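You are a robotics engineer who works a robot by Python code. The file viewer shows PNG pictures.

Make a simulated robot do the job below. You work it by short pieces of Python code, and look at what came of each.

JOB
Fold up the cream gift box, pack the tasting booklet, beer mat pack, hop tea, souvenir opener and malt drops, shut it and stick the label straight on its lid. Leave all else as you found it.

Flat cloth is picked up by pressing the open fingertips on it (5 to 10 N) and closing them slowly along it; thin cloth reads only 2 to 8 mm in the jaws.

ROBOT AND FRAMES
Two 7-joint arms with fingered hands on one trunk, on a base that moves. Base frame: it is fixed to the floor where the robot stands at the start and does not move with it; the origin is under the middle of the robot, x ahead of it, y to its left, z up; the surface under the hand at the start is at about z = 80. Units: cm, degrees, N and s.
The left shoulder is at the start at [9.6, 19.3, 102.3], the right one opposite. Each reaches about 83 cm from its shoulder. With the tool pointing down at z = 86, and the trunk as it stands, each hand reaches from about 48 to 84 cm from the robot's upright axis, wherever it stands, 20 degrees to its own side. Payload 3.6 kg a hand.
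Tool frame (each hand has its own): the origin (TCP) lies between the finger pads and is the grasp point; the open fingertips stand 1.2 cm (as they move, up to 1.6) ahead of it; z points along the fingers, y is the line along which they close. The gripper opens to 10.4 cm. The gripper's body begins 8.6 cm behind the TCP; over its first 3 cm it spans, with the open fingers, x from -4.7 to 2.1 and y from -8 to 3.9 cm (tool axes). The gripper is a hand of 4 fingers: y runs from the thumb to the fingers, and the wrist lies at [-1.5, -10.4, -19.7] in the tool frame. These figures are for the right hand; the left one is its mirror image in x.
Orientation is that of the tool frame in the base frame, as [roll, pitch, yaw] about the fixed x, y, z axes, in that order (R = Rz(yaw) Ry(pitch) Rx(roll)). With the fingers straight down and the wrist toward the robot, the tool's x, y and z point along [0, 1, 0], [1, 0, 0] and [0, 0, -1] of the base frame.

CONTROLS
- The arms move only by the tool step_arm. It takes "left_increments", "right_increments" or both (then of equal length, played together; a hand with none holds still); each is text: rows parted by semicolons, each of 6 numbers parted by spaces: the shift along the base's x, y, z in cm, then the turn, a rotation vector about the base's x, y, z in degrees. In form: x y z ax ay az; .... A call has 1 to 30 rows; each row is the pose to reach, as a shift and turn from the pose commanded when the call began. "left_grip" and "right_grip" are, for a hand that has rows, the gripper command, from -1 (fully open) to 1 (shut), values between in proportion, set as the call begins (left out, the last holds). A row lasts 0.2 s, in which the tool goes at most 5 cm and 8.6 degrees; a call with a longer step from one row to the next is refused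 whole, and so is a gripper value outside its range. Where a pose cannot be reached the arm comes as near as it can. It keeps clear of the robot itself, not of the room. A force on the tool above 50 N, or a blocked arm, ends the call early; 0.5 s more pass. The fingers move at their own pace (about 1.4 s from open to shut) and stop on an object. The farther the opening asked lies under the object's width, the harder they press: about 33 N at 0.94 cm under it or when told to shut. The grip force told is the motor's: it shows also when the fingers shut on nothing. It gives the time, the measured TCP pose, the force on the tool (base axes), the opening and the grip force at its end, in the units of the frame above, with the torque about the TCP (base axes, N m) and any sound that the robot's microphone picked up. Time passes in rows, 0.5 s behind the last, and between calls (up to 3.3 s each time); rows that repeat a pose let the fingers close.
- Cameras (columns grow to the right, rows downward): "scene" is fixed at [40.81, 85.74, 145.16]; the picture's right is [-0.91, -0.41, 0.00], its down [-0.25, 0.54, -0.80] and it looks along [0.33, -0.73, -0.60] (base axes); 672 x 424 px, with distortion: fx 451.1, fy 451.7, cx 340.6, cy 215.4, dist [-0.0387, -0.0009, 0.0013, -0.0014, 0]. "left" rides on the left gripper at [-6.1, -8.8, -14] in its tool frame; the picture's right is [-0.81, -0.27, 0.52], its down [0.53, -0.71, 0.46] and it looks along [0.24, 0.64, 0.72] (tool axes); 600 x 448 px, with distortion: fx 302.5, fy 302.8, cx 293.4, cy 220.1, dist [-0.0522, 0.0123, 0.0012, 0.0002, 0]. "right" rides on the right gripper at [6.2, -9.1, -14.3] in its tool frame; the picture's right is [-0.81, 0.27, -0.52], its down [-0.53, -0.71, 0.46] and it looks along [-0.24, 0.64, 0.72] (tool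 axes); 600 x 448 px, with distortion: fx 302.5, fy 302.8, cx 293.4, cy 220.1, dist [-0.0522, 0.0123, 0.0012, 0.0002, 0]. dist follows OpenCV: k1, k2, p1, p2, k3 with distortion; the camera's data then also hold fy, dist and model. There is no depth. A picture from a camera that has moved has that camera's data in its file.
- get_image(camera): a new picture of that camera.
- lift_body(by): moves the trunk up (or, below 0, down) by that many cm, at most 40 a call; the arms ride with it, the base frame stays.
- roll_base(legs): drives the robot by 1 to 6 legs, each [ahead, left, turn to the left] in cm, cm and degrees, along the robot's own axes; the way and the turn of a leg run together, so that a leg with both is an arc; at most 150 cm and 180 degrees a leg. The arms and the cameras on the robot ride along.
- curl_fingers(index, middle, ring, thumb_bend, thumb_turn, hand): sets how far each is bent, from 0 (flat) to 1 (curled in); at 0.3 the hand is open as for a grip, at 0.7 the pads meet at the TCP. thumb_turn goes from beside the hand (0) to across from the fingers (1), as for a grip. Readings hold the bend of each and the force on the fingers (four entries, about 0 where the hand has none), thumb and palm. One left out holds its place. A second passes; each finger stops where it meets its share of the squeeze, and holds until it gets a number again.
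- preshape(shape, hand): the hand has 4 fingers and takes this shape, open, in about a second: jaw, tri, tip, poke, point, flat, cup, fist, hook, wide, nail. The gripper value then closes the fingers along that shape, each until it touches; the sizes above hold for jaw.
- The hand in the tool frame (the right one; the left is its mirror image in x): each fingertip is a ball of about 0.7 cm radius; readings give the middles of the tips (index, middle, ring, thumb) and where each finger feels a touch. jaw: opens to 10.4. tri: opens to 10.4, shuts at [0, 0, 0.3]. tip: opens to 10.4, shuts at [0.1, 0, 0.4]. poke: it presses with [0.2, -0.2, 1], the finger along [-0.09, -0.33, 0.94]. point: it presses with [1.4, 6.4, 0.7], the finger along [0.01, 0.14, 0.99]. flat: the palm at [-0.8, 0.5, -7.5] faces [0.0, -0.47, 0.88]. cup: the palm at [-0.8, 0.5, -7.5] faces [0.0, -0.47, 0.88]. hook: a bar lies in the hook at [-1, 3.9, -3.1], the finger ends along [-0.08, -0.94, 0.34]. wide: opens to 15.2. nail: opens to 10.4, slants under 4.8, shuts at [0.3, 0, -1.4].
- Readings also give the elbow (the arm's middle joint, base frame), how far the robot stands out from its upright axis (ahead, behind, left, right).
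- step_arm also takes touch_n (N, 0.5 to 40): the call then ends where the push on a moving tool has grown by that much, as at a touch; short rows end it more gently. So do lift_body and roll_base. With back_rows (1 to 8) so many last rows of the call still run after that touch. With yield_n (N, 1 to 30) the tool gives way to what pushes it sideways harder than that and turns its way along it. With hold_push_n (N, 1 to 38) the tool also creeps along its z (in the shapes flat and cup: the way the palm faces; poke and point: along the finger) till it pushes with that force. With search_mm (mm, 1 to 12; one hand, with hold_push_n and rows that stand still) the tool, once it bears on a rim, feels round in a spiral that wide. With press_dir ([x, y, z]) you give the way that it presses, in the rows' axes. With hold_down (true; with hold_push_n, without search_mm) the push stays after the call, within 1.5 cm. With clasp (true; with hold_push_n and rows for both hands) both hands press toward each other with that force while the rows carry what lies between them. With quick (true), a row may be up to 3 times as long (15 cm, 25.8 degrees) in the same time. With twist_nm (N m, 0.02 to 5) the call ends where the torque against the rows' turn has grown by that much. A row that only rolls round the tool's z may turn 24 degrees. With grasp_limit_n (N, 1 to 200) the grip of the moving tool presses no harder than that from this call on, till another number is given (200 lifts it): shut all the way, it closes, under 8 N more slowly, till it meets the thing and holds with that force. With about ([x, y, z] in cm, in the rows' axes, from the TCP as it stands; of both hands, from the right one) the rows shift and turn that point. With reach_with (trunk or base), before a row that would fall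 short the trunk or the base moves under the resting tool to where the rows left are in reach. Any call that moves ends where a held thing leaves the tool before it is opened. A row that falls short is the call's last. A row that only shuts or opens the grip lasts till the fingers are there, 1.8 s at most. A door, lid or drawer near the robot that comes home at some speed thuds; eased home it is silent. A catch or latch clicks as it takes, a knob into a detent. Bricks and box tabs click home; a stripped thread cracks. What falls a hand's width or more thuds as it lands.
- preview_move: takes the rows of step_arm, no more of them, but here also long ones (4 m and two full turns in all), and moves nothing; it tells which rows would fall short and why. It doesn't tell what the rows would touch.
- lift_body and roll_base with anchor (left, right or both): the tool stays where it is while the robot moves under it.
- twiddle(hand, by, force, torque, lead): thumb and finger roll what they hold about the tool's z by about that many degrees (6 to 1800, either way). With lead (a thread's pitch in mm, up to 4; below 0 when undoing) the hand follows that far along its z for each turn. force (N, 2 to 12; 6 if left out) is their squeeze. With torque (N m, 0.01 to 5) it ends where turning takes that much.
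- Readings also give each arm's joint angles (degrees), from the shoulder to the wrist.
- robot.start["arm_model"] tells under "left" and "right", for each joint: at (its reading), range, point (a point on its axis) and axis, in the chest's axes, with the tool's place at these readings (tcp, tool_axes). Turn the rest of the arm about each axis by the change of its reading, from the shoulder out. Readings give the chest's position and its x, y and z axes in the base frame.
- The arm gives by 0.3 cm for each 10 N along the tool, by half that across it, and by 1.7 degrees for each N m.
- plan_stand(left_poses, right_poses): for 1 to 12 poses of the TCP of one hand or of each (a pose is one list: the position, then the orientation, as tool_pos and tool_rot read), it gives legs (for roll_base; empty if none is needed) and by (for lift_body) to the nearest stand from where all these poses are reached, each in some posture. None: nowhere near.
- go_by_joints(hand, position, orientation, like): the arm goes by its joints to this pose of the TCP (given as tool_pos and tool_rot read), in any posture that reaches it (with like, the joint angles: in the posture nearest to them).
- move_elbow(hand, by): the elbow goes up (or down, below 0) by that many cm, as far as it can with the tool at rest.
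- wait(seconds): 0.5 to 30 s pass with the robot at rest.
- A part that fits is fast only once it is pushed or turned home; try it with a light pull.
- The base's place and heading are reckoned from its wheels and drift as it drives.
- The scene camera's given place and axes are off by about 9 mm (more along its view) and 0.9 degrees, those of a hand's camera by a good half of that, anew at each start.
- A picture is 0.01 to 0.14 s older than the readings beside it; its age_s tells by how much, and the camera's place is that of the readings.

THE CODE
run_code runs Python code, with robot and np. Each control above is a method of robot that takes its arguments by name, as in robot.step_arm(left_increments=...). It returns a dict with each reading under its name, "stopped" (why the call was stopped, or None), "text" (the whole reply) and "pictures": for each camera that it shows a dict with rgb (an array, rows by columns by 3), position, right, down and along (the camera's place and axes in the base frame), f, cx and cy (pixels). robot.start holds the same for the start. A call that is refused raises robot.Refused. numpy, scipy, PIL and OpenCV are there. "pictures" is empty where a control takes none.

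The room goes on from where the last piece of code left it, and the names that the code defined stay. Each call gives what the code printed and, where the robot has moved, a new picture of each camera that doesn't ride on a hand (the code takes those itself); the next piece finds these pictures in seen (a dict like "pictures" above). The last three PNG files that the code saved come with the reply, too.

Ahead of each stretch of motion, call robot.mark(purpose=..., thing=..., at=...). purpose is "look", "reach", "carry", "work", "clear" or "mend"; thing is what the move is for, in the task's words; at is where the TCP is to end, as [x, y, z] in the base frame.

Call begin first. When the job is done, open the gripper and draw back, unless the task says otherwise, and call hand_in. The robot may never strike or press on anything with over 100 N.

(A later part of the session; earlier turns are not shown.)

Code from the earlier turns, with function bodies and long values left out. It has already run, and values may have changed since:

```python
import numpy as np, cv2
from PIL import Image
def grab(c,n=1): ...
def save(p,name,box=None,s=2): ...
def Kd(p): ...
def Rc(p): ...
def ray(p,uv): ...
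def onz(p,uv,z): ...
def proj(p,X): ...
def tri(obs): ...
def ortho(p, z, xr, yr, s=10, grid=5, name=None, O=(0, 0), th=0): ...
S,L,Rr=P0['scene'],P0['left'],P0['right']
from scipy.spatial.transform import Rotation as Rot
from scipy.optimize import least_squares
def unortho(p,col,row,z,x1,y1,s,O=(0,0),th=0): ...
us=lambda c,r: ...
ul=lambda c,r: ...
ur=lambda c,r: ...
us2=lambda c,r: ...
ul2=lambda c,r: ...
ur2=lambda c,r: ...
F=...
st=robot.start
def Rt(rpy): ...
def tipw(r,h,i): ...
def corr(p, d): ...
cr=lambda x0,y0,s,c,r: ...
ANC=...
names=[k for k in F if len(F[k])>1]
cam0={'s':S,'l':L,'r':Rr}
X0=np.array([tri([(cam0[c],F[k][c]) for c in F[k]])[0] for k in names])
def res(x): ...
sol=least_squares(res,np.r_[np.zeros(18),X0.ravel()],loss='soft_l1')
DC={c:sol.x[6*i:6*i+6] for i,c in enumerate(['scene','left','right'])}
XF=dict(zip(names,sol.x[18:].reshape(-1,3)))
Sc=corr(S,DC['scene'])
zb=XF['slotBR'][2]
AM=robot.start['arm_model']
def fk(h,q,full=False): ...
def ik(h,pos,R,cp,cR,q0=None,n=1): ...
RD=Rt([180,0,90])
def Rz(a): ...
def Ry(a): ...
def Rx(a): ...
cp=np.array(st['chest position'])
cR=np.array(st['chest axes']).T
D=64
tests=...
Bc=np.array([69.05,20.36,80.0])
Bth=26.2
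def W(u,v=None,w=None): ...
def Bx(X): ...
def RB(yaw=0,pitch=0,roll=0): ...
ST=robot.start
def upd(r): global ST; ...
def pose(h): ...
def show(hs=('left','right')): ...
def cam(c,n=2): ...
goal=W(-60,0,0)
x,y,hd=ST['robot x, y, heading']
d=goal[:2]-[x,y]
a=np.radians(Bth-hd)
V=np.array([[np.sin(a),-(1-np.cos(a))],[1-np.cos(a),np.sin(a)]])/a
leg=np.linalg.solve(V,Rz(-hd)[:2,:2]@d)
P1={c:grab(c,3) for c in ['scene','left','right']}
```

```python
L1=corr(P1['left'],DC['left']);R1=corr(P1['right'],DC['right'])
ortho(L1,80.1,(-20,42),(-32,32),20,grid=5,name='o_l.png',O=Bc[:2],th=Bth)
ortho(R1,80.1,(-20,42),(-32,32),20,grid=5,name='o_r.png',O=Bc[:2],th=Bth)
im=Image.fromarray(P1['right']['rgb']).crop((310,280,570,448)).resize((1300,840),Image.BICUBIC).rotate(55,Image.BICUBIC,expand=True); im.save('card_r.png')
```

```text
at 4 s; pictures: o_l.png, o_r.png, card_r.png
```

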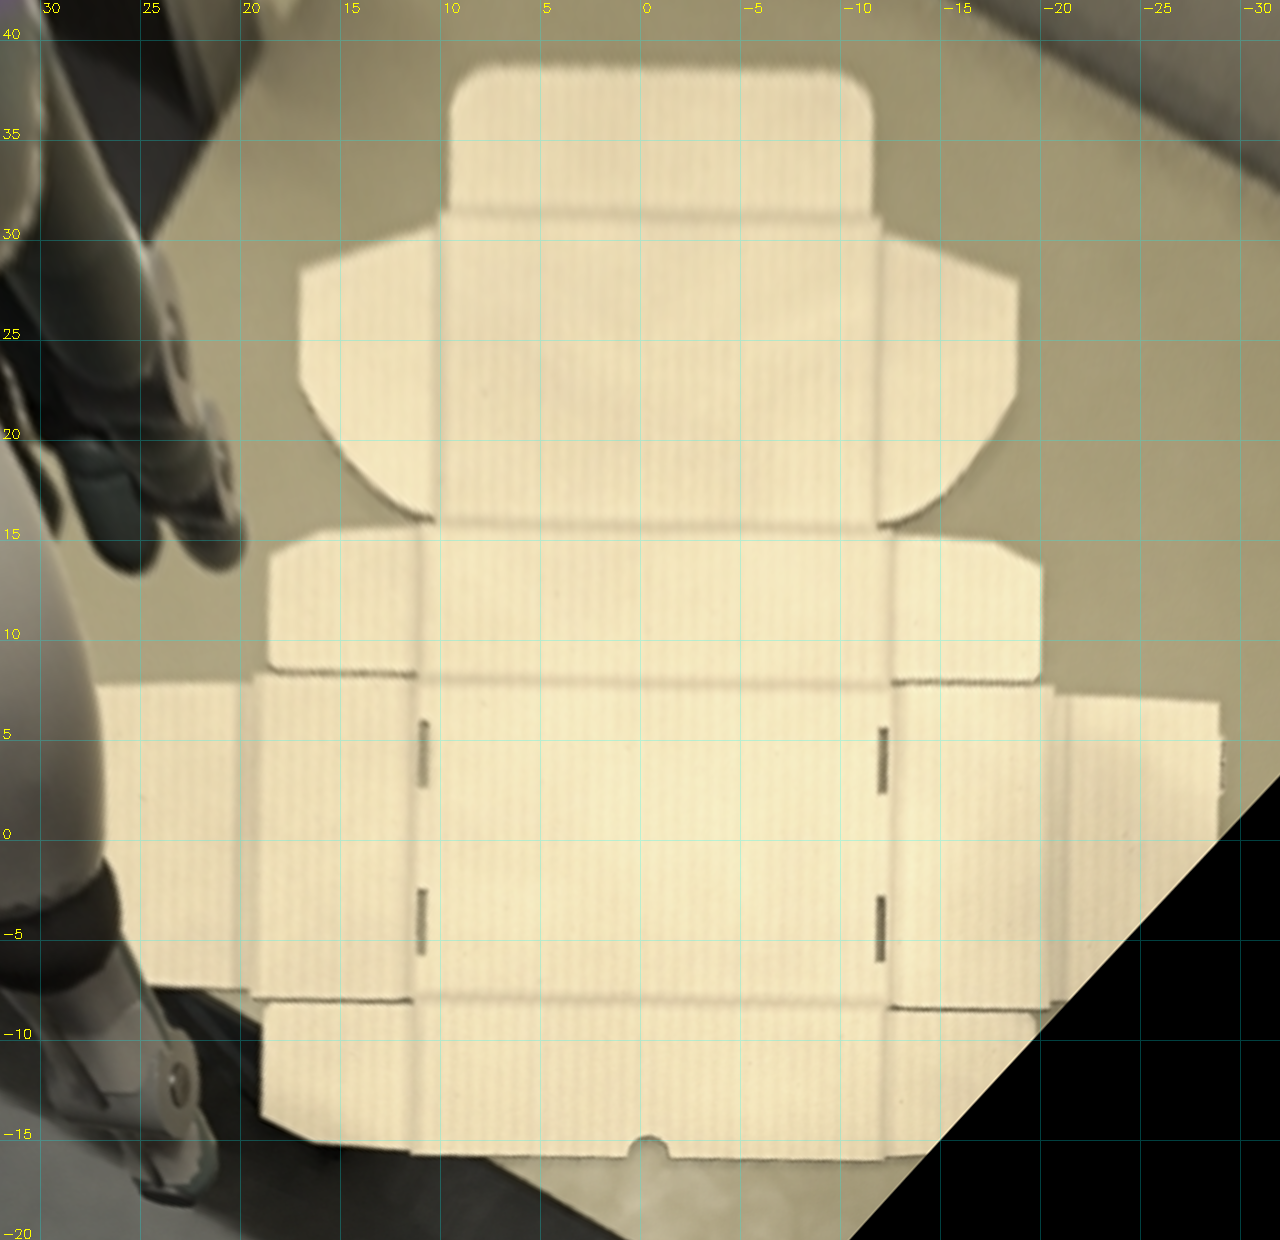

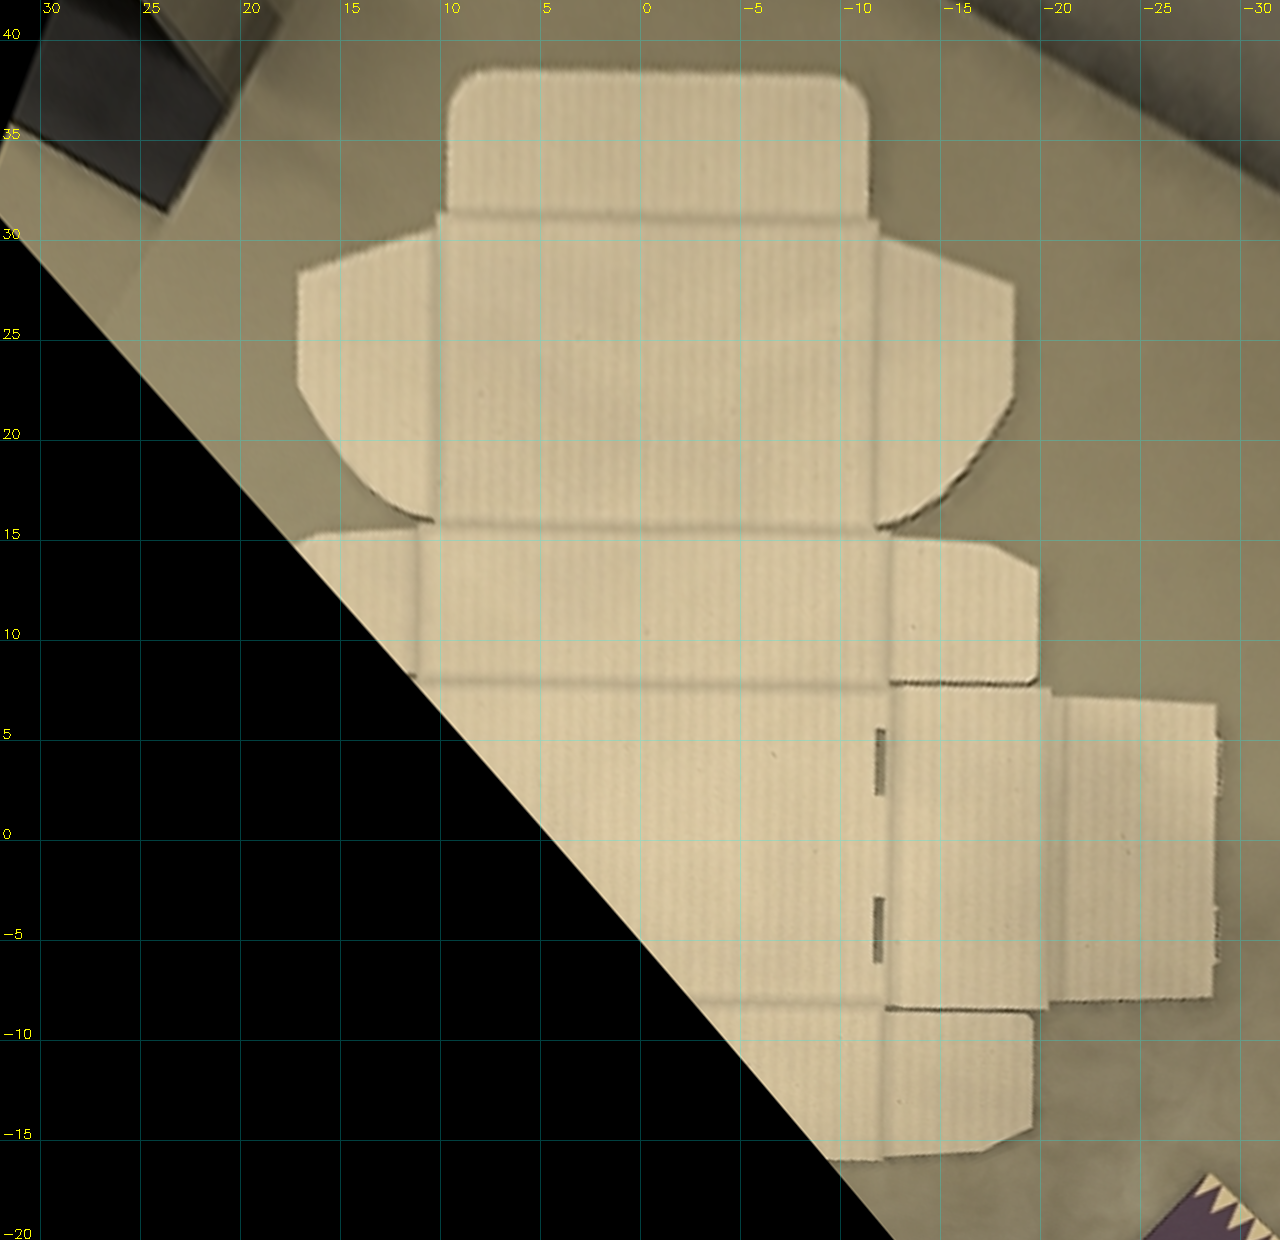

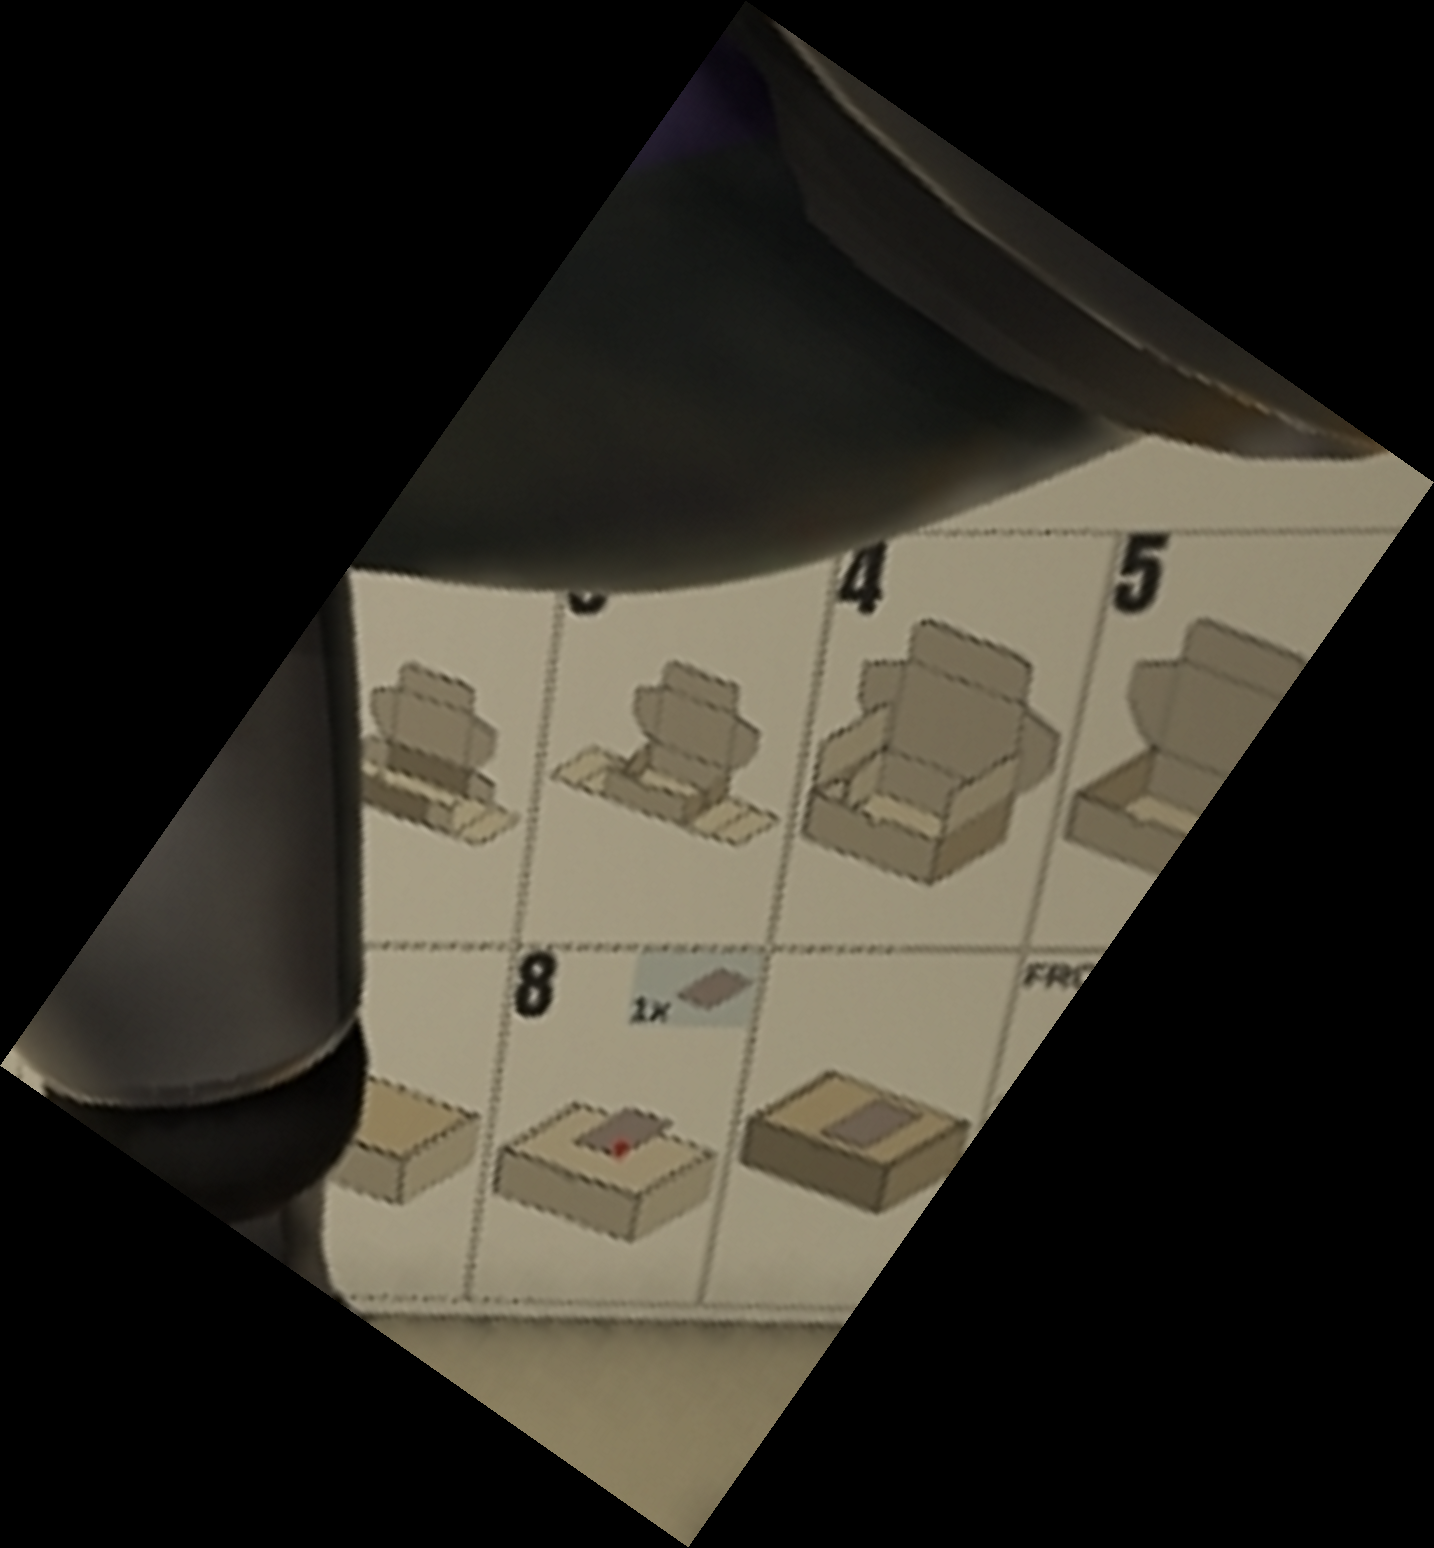

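```python
Bc_old,Bth_old=Bc.copy(),Bth
Bc=W(-0.05,-0.52,0);Bth=Bth-0.85
# odometry shift: old world -> present reckoned frame
Rod=Rz(Bth-Bth_old);tod=Bc-Rod@Bc_old
def odo(p):
    q=dict(p);q['position']=Rod@p['position']+tod
    for k in ['right','down','along']: q[k]=Rod@p[k]
    return q
def cam(c,n=2):
    p=corr(grab(c,n),DC[c]);return odo(p) if c=='scene' else p
def hinge(P,o,ax,a): return (np.array(P,float)-o)@Rot.from_rotvec(np.array(ax,float)*a,degrees=True).as_matrix().T+o
A0=dict(F=0,K=0,lid=0,tuck=0,wL=0,wR=0,eFL=0,eFR=0,eKL=0,eKR=0,sL=0,sR=0,aL=0,bL=0,aR=0,bR=0)
def panels(A):
    A={**A0,**A};z=0.1;out={}
    p=lambda l:np.array([[a,b,z] for a,b in l],float)
    hF=lambda P:hinge(P,[-7.95,0,z],[0,1,0],A['F']);hK=lambda P:hinge(P,[7.95,0,z],[0,-1,0],A['K'])
    hL=lambda P:hK(hinge(P,[15.8,0,z],[0,-1,0],A['lid']))
    out['base']=p([(-7.95,-11.95),(-7.95,11.95),(7.95,11.95),(7.95,-11.95)])
    out['F']=hF(p([(-7.95,-11.8),(-7.95,11.8),(-15.8,11.8),(-15.8,1),(-14.8,0),(-15.8,-1),(-15.8,-11.8)]))
    out['K']=hK(p([(7.95,-11.8),(7.95,11.8),(15.8,11.8),(15.8,-11.8)]))
    out['lid']=hL(p([(15.8,-11.1),(15.8,11.1),(31.25,11.1),(31.25,-11.1)]))
    out['tuck']=hL(hinge(p([(31.25,-10.55),(31.25,10.55),(36.6,10.55),(38,10),(38.6,8.6),(38.6,-8.6),(38,-10),(36.6,-10.55)]),[31.25,0,z],[0,-1,0],A['tuck']))
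    for s,n in [(1,'L'),(-1,'R')]:
        m=lambda l:p([(a,s*b) for a,b in l]);ax=[s,0,0]
        out['w'+n]=hL(hinge(m([(15.9,11.1),(16.5,13.2),(18,15),(22.6,17.95),(28.2,17.95),(30.5,11.1)]),[0,s*11.1,z],ax,A['w'+n]))
        out['eK'+n]=hK(hinge(m([(8.15,11.8),(8.15,19.33),(14,19.33),(15.2,17),(15.5,11.8)]),[0,s*11.8,z],ax,A['eK'+n]))
        out['eF'+n]=hF(hinge(m([(-8.25,11.8),(-8.25,19.33),(-14.1,19.33),(-15.3,17),(-15.6,11.8)]),[0,s*11.8,z],ax,A['eF'+n]))
        hs=lambda P:hinge(P,[0,s*11.95,z],ax,A['s'+n]);ha=lambda P:hs(hinge(P,[0,s*20,z],ax,A['a'+n]))
        out['s'+n]=hs(m([(-8.05,11.95),(-8.05,20),(8.05,20),(8.05,11.95)]))
        out['a'+n]=ha(m([(-7.65,20),(-7.65,20.7),(7.65,20.7),(7.65,20)]))
        out['b'+n]=ha(hinge(m([(-7.6,20.7),(-7.35,28.35),(7.35,28.35),(7.6,20.7)]),[0,s*20.7,z],ax,A['b'+n]))
    return out
def overlay(p,A,name,s=2,box=None,only=None,pts=None):
    im=np.array(Image.fromarray(p['rgb']).resize((p['rgb'].shape[1]*s,p['rgb'].shape[0]*s),Image.BICUBIC))
    if A is not None:
      for k,Pn in panels(A).items():
        if only and k not in only: continue
        Pn=np.vstack([Pn,Pn[:1]])
        for a,b in zip(Pn[:-1],Pn[1:]):
            X=W(a+(b-a)*np.linspace(0,1,max(3,int(np.linalg.norm(b-a)*2)))[:,None])
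            C=(X-p['position'])@Rc(p).T;ok=(C[:,2]>1)&(np.hypot(C[:,0],C[:,1])<1.5*C[:,2])
            if ok.any():
                for q in (proj(p,X[ok])+.5)*s-.5: cv2.circle(im,(int(round(q[0])),int(round(q[1]))),1,(255,0,0),-1)
    if pts is not None:
        for q in (proj(p,pts)+.5)*s-.5: cv2.circle(im,(int(round(q[0])),int(round(q[1]))),3,(0,255,0),1)
    im=Image.fromarray(im)
    if box: im=im.crop([b*s for b in box])
    im.save(name)
from scipy.ndimage import gaussian_filter1d
from scipy.spatial.transform import Slerp
CMD={h:pose(h) for h in ['left','right']}
def dense(h,wps,v,wv,sm):
    ps=[CMD[h][0]]+[np.array(w[0],float) for w in wps];Rs=[CMD[h][1]]+[w[1] for w in wps]
    t=[0]
    for i in range(len(wps)):
        vi=wps[i][2] if len(wps[i])>2 else v
        t.append(t[-1]+max(np.linalg.norm(ps[i+1]-ps[i])/vi,np.degrees(Rot.from_matrix(Rs[i+1]@Rs[i].T).magnitude())/wv,1e-3))
    return np.array(t),np.array(ps),Slerp(t,Rot.from_matrix(np.array(Rs)))
def mkrows(paths,v=3.5,wv=7,sm=0.5,hold=0,n=None):
    D={h:dense(h,w,v,wv,sm) for h,w in paths.items()}
    T=max(d[0][-1] for d in D.values());N=n or int(np.ceil(T+(1.5 if T>3 else 0)))
    N=max(N,1);e=min(1.5,N/4) if N>T+1 else 0
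    k=np.linspace(0,N,N*10+1);sp=np.minimum(1,np.minimum(k+.05,N-k+.05)/e) if e else np.ones_like(k)
    s=np.r_[0,np.cumsum((sp[1:]+sp[:-1])/2)];s/=s[-1];out={}
    for h,(t,ps,sl) in D.items():
        tt=np.clip(s*t[-1],0,t[-1]);Pp=np.array([np.interp(tt,t,ps[:,j]) for j in range(3)]).T
        rv=(sl(tt)*Rot.from_matrix(CMD[h][1]).inv())
        if sm>0 and len(t)>2:
            pad=min(len(Pp)-1,int(sm*40));Q=np.vstack([2*Pp[0]-Pp[pad:0:-1],Pp,2*Pp[-1]-Pp[-2:-pad-2:-1]])
            Pp=gaussian_filter1d(Q,sm*10,axis=0)[pad:len(Q)-pad];Pp[-1]=ps[-1]
        rows=np.c_[Pp[10::10]-CMD[h][0],rv[10::10].as_rotvec(degrees=True)]
        out[h]=np.vstack([rows]+[rows[-1:]]*hold)
    return out
txt=lambda rows:'; '.join(' '.join(f'{x:.3f}' for x in r) for r in rows)
def pv(paths,**k):
    rows=mkrows(paths,**k);r=robot.preview_move(**{h+'_increments':txt(x) for h,x in rows.items()});print({h:len(x) for h,x in rows.items()},r['text'][:900])
def go(paths,v=3.5,wv=7,sm=0.5,hold=0,n=None,quiet=False,**kw):
    rows=mkrows(paths,v,wv,sm,hold,n)
    r=upd(robot.step_arm(**{h+'_increments':txt(x) for h,x in rows.items()},**kw))
    for h in paths:
        tg=(np.array(paths[h][-1][0],float),paths[h][-1][1]);m=pose(h)
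        err=np.linalg.norm(m[0]-tg[0]);ae=np.degrees(Rot.from_matrix(m[1]@tg[1].T).magnitude())
        if r['stopped'] or kw.get('hold_push_n') or kw.get('yield_n') or err>0.6 or ae>2.5:
            CMD[h]=m
            if not r['stopped']: print(h,'off by',round(err,2),round(ae,1))
        else: CMD[h]=tg
    if not quiet: show(list(paths))
    return r
def at(tipB,R,off): return W(tipB)-R@np.array(off,float)
Rh=RB(70,0);Rl=RB(-10,35);TH7=[0,-0.8,0.3]
pv({'right':[(W(2.5,-5,10),RB(60)),(W(2.5,-4,2.5),Rh)],'left':[(at([-19,12.3,4],Rl,TH7),Rl),(at([-18,12.3,-1.5],Rl,TH7),Rl)]})
overlay(cam('scene'),{},'s.png');overlay(L1,{},'l.png')
print([Bx(onz(L1,np.array(q)/2-.25,79.95)[0]).round(2) for q in [(860,643),(1190,661),(640,629)]])
```

```text
{'right': 15, 'left': 15} left hand would fall short: row 3, 4, 5, 6, 7, 8, 9, 10, 11, 12, 13, 14, 15 (row 3: joint 4 at its end (1 is at the shoulder); short by 0.7 cm and 1.0 degrees; another posture of the arm reaches the last pose; with reach_with the robot looks for a place from which the rows are in reach)
right hand would fall short: row 12, 13, 14, 15 (row 12: joint 1, 2 at its end (1 is at the shoulder); short by 1.5 cm and 2.0 degrees; another posture of the arm reaches the last pose; with reach_with the robot looks for a place from which the rows are in reach)
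left fingertips at the last pose, as now bent (base frame): [[53.0, 24.2, 82.3], [52.7, 25.8, 82.3], [52.1, 27.4, 82.6], [43.6, 22.2, 75.6]]
right fingertips at the last pose, as now bent (base frame): [[72.0, 23.0, 82.2], [73.6, 23.3, 82.1], [75.3, 23.4, 82.5], [73.6, 11.4, 82.3]]
[array([-16.2 ,   7.59,  -0.05]), array([-23.98,  -6.13,  -0.05]), array([-8.45, 21.18, -0.05])]
at 4 s; pictures: scene, s.png, l.png
```

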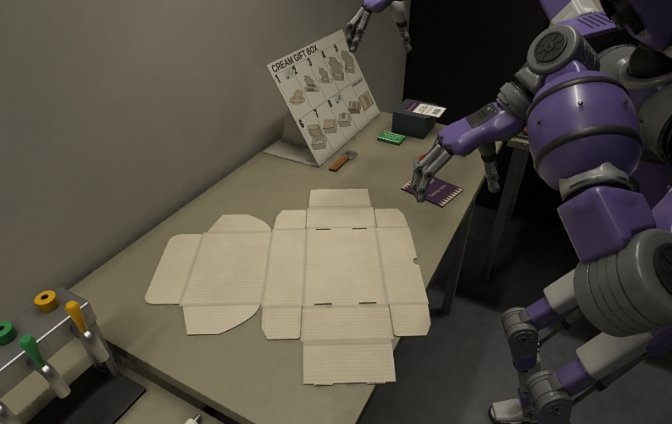

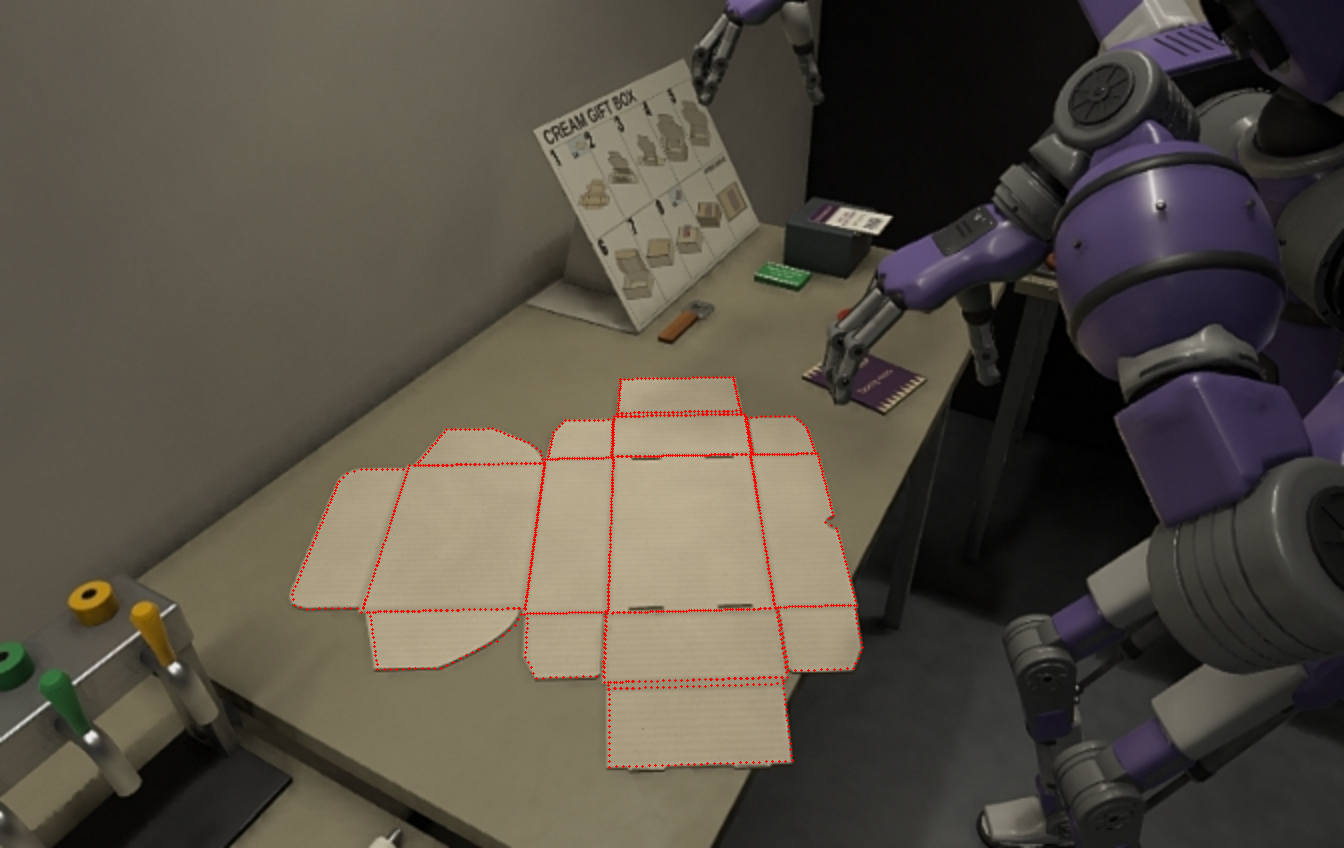

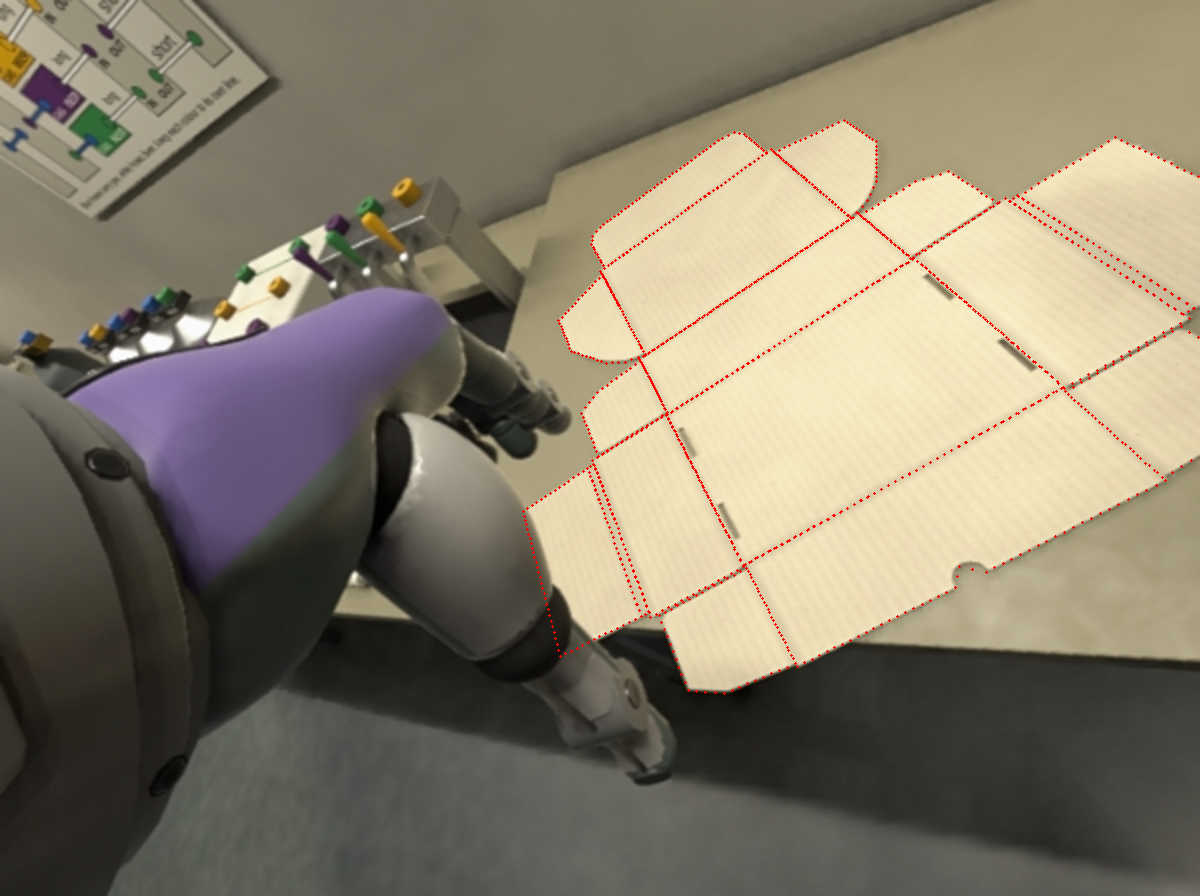

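```python
def chest(): return np.array(ST['chest position']),np.array(ST['chest axes']).T
def ikw(h,pos,R,q0=None,n=1):
    cp,cR=chest();q,e,mg=ik(h,pos,R,cp,cR,np.array(ST[h+'_joint angles'],float) if q0 is None else np.array(q0,float),n)
    pts=(cR@fk(h,q,True)[2].T).T+cp
    print(h,'q',q.round(0),'err',round(e,2),'margin',round(mg),'elbowB',Bx(pts[3]).round(0),'wristB',Bx(pts[5]).round(0));return q
print(Bx(chest()[0]))
qr=ikw('right',W(2.5,-5,10),Rh,[80,40,50,80,-50,-50,0],3)
ikw('right',W(2.5,-4,1),Rh,qr)
ikw('right',W(2.5,-4,1),Rh)
for yaw in [-10,-25,-40]:
    Rl=RB(yaw,35)
    ql=ikw('left',at([-19,13,7],Rl,TH7),Rl,[60,50,-60,120,20,-50,40],2)
    ikw('left',at([-17,12.3,-1.3],Rl,TH7),Rl,ql)
    ikw('left',at([-6,10,6],Rl,TH7),Rl,ql)
```

```text
[-5.44422085e+01 -3.55208677e-02  3.65700000e+01]
right q [ 99.  25. -64.  66.  88. -67. -37.] err 0.0 margin 48 elbowB [-24. -30.  27.] wristB [  0. -15.  30.]
right q [ 90.  20. -61.  58.  83. -62. -45.] err 0.0 margin 43 elbowB [-25. -27.  22.] wristB [  0. -14.  21.]
right q [-66. 147.  70.  78. 115. -27. -41.] err 3.79 margin 0 elbowB [-25. -34.  32.] wristB [ -4. -17.  21.]
left q [ 21.  50. -37. 144. -29. -55.  64.] err 0.86 margin 0 elbowB [-54.  42.  14.] wristB [-38.  18.  17.]
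left q [ 12.  35. -29. 129. -33. -39.  56.] err 0.0 margin 15 elbowB [-58.  36.   9.] wristB [-36.  17.  10.]
left q [ 41.  32. -35. 123. -12. -53.  46.] err 0.0 margin 21 elbowB [-45.  34.   9.] wristB [-25.  15.  17.]
left q [ 21.  62. -32. 143. -16. -38.  64.] err 0.01 margin 1 elbowB [-53.  46.  20.] wristB [-36.  23.  18.]
left q [ 14.  44. -26. 127. -14. -24.  46.] err 0.0 margin 17 elbowB [-56.  40.  12.] wristB [-34.  22.  10.]
left q [ 45.  42. -36. 120.   9. -37.  37.] err 0.0 margin 24 elbowB [-44.  39.  13.] wristB [-23.  20.  17.]
left q [ 19.  67. -24. 137.  11. -17.  41.] err 0.01 margin 7 elbowB [-52.  47.  22.] wristB [-33.  27.  18.]
left q [ 23.  56. -33. 121.  16.  -9.  25.] err 0.0 margin 23 elbowB [-52.  44.  16.] wristB [-31.  26.  10.]
left q [ 51.  49. -39. 113.  45. -24.   7.] err 0.0 margin 31 elbowB [-43.  41.  16.] wristB [-20.  24.  17.]
at 4 s; pictures: none, as the robot has not moved
```

```python
def rpy(R): return Rot.from_matrix(R).as_euler('xyz',degrees=True).round(2).tolist()
def gj(h,pos,R,like=None):
    kw={} if like is None else dict(like=[float(x) for x in like])
    upd(robot.go_by_joints(hand=h,position=np.array(pos,float).round(2).tolist(),orientation=rpy(R),**kw));CMD[h]=pose(h);show([h])
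def mark(p,t,X): robot.mark(purpose=p,thing=t,at=np.round(X,1).tolist())
BOX='cream gift box'
mark('reach',BOX,W(2.5,-4,1.2))
gj('right',W(2.5,-5,10),Rh,qr)
Rl=RB(-25,35)
ql=ikw('left',at([-17.5,13,7],Rl,TH7),Rl,[30,58,-34,140,-10,-40,60])
mark('reach',BOX,at([-17.5,13,7],Rl,TH7))
gj('left',at([-17.5,13,7],Rl,TH7),Rl,ql)
upd(robot.curl_fingers(hand='left',index=0.25,middle=0.25,ring=0.25,thumb_bend=0.7));show(['left']);print(ST['left_fingertips'])
overlay(cam('left'),{},'l.png');overlay(cam('right'),{},'r.png')
```

```text
t 8.6 stopped: None []
right B [ 2.52 -4.95 10.11] rot [180.0, 0.0, -174.8] F(B) [-0.3  0.3  0.5] w 10.34 ff [0.0, 0.0, 0.0, 0.0, 0.1, 0.0] q [98, 24, -60, 67, 85, -70, -36]
   tips B [[3.91, 0.72, 9.83], [5.61, 0.23, 9.76], [7.21, -0.39, 10.08], [0.48, -10.46, 9.9]]
left q [ 18.  54. -22. 141.  -3. -37.  46.] err 0.01 margin 3 elbowB [-54.  44.  16.] wristB [-34.  23.  18.]
t 11.7 stopped: None []
left B [-17.09  12.78   7.68] rot [145.0, 0.0, 90.4] F(B) [-0.7 -0.5  0.4] w 10.35 ff [0.0, 0.0, 0.1, 0.0, 0.0, 0.0] q [17, 53, -22, 141, -2, -36, 45]
   tips B [[-12.9, 10.12, 10.68], [-12.04, 11.63, 10.75], [-11.52, 13.26, 11.17], [-21.33, 14.79, 4.13]]
t 12.6 stopped: None []
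left B [-17.06  12.76   7.67] rot [145.1, 0.0, 90.5] F(B) [ 0.6 -0.9  0. ] w 5.82 ff [0.0, 0.0, 0.1, 0.0, 0.1, 0.1] q [17, 53, -22, 141, -2, -37, 45]
   tips B [[-12.62, 9.95, 11.19], [-11.39, 11.28, 11.3], [-11.1, 13.11, 11.6], [-17.89, 12.47, 6.83]]
[[-0.69, 6.29, 0.1], [1.04, 6.81, 0.33], [2.82, 6.57, -0.21], [-0.61, -0.99, 0.33]]
at 13 s; pictures: scene, l.png, r.png
```

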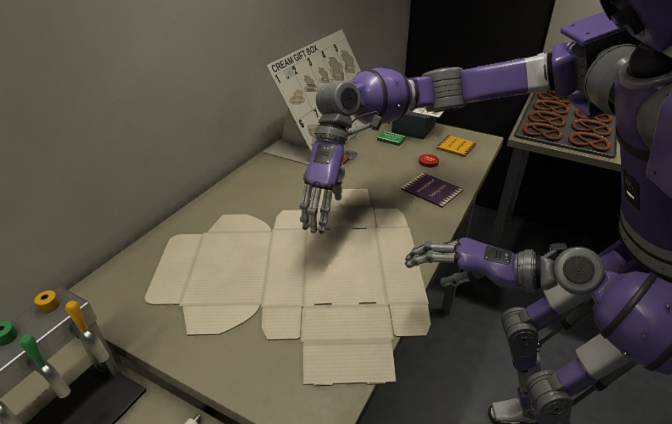

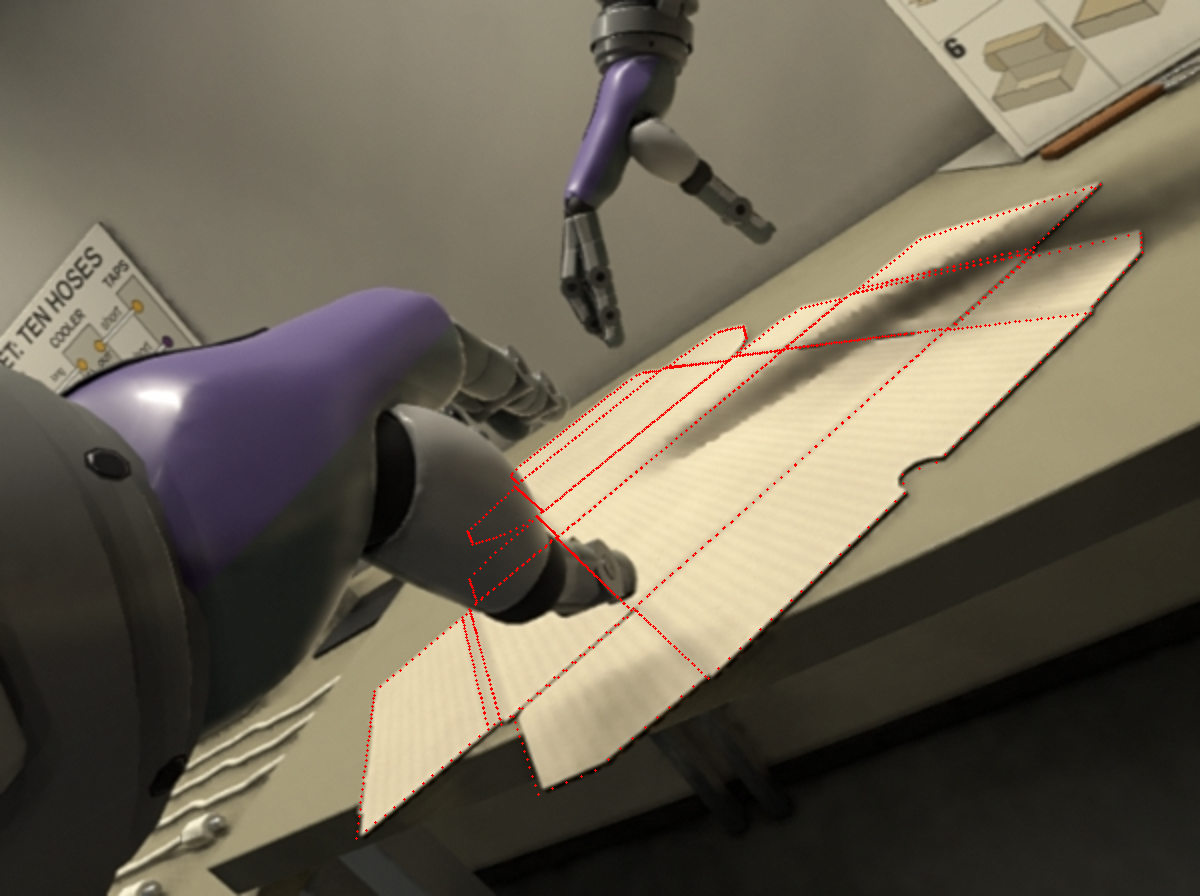

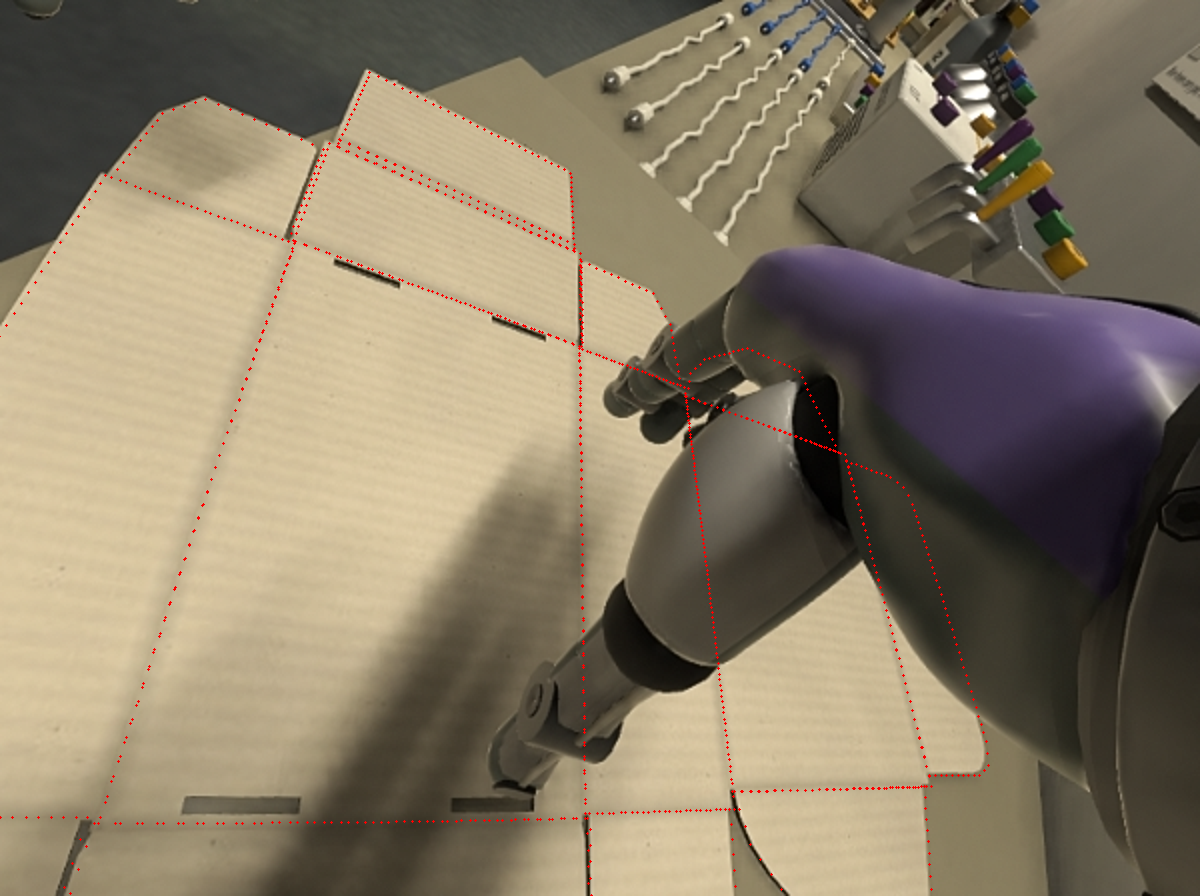

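```python
THL=np.array(ST['left_fingertips'][3])
Rh=RB(70,0)
go({'right':[(W(2.0,-4.5,1.7),Rh)],'left':[(at([-17.6,12.3,-0.8],Rl,THL),Rl),(at([-16.5,12.2,-1.7],Rl,THL),Rl,1.5),(at([-14.9,12.1,-1.5],Rl,THL),Rl,1.5)]},v=2.2,sm=0.3,right_grip=0.55)
mark('work',BOX,W(2,-4.5,1.1))
go({'right':[(CMD['right'][0],Rh)]},hold=4,hold_push_n=8,hold_down=True)
overlay(cam('left'),{},'l.png',only=['base'])
```

```text
t 14.7 stopped: None ["left joints allow a turn about the tool's z of: [290.0, -50.0]", "right joints allow a turn about the tool's z of: [150.0, -30.0]"]
right B [ 1.92 -4.46  1.66] rot [179.9, -0.1, -174.5] F(B) [-0.4  0.4 -0.6] w 2.3 ff [0.1, 0.0, 0.0, 0.0, 0.0, 0.1] q [91, 22, -62, 61, 84, -62, -43]
   tips B [[1.98, -2.43, 1.17], [3.57, -3.03, 1.26], [5.1, -3.46, 1.63], [1.2, -6.33, 1.32]]
left B [-14.11  12.49  -0.64] rot [145.1, 0.0, 90.5] F(B) [ 0.1  0.2 -0.8] w 5.8 ff [0.1, 0.1, 0.0, 0.0, 0.1, 0.1] q [19, 44, -27, 123, -8, -24, 42]
   tips B [[-9.52, 9.66, 2.94], [-8.44, 11.01, 2.99], [-8.15, 12.84, 3.29], [-14.83, 12.13, -1.54]]
right off by 0.21 0.2
t 16.0 stopped: None ["right joints allow a turn about the tool's z of: [150.0, -30.0]"]
right B [ 2.07 -4.62  1.54] rot [179.9, 0.0, -174.5] F(B) [-0.4 -0.6  6.3] w 2.31 ff [1.5, 0.0, 0.0, 0.0, 5.4, 0.0] q [91, 22, -62, 61, 84, -62, -44]
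   tips B [[2.13, -2.59, 1.05], [3.72, -3.19, 1.14], [5.24, -3.62, 1.51], [1.35, -6.49, 1.2]]
at 16 s; pictures: scene, l.png
```

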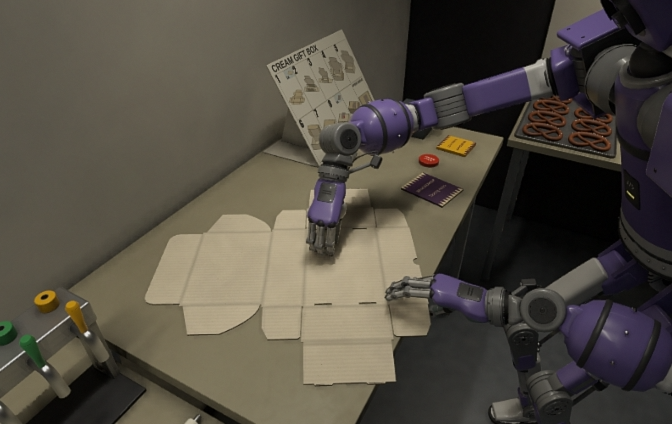

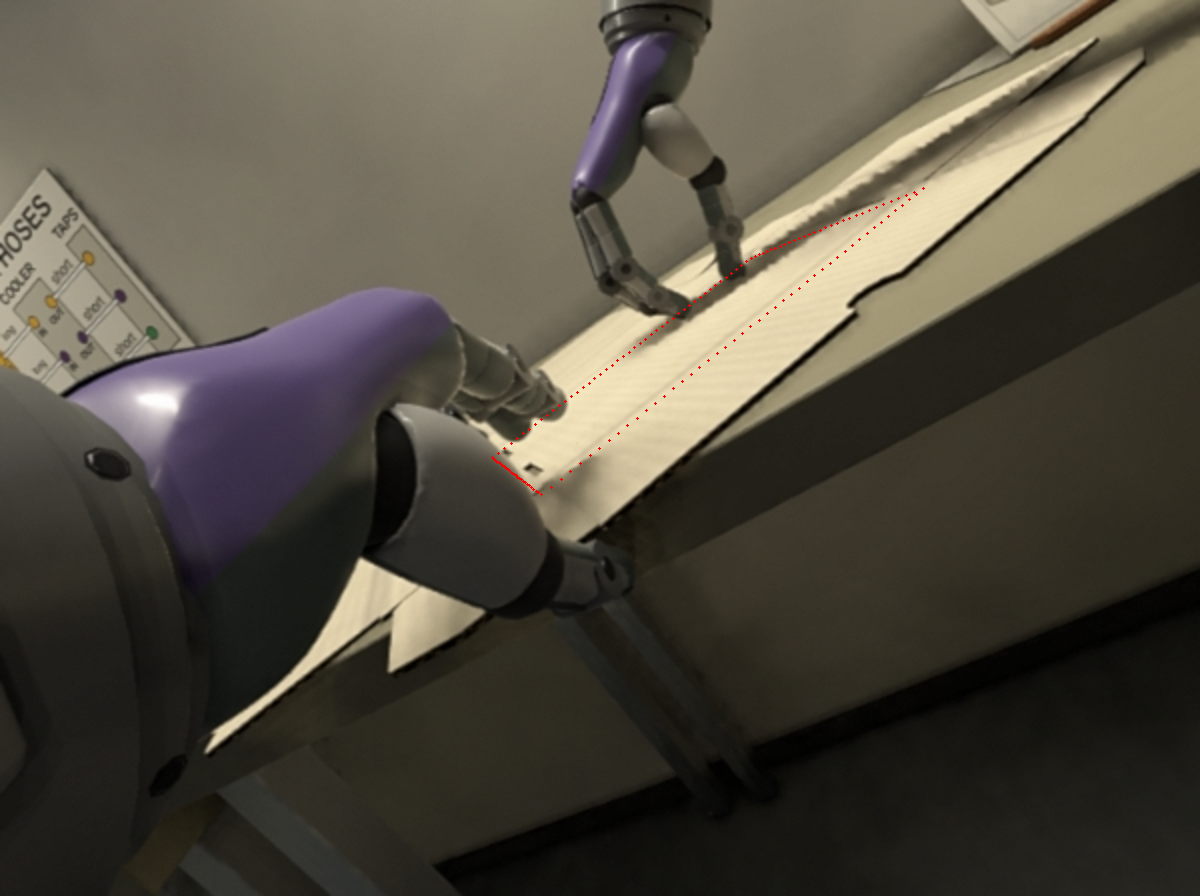

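```python
def arcF(phi,r,v,off=0.85):
    a=np.radians(phi);return [-7.95-r*np.cos(a)-off*np.sin(a),v,0.2+r*np.sin(a)-off*np.cos(a)]
wp=[(at([-14.9,12.1,0.6],Rl,THL),Rl)]
for phi,v in [(22,11.2),(35,10.2),(50,9.5),(65,9),(80,9),(92,9),(102,9)]:
    wp.append((at(arcF(phi,6.3,v),Rl,THL),Rl))
mark('work',BOX,wp[-1][0])
go({'left':wp},v=1.1,hold=3);show(['right'])
A=dict(F=102)
overlay(cam('right'),A,'r.png',only=['base','F','eFL']);overlay(cam('scene'),A,'s.png',4,(220,150,520,400),only=['base','F','eFL','eFR'])
```

```text
t 19.8 stopped: None ["left joints allow a turn about the tool's z of: [40.0, -100.0]"]
left B [-6.53  9.37  7.37] rot [145.3, 0.1, 90.5] F(B) [-2.   2.2 -2.2] w 4.1 ff [0.0, 0.1, 0.0, 0.0, 3.3, 0.0] q [43, 42, -35, 123, 8, -40, 36]
   tips B [[-1.93, 6.54, 10.93], [-0.84, 7.89, 10.97], [-0.55, 9.71, 11.28], [-6.23, 8.83, 8.02]]
t 19.8 stopped: None ["left joints allow a turn about the tool's z of: [40.0, -100.0]"]
right B [ 2.19 -4.46  2.22] rot [179.7, 0.2, -174.4] F(B) [ 2.5 -0.8  7.2] w 2.48 ff [5.1, 0.0, 0.0, 0.0, 2.2, 0.0] q [91, 22, -62, 62, 84, -62, -43]
   tips B [[2.26, -2.52, 1.9], [3.84, -3.02, 1.83], [5.36, -3.45, 2.21], [1.41, -6.38, 1.92]]
at 20 s; pictures: scene, r.png, s.png
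```

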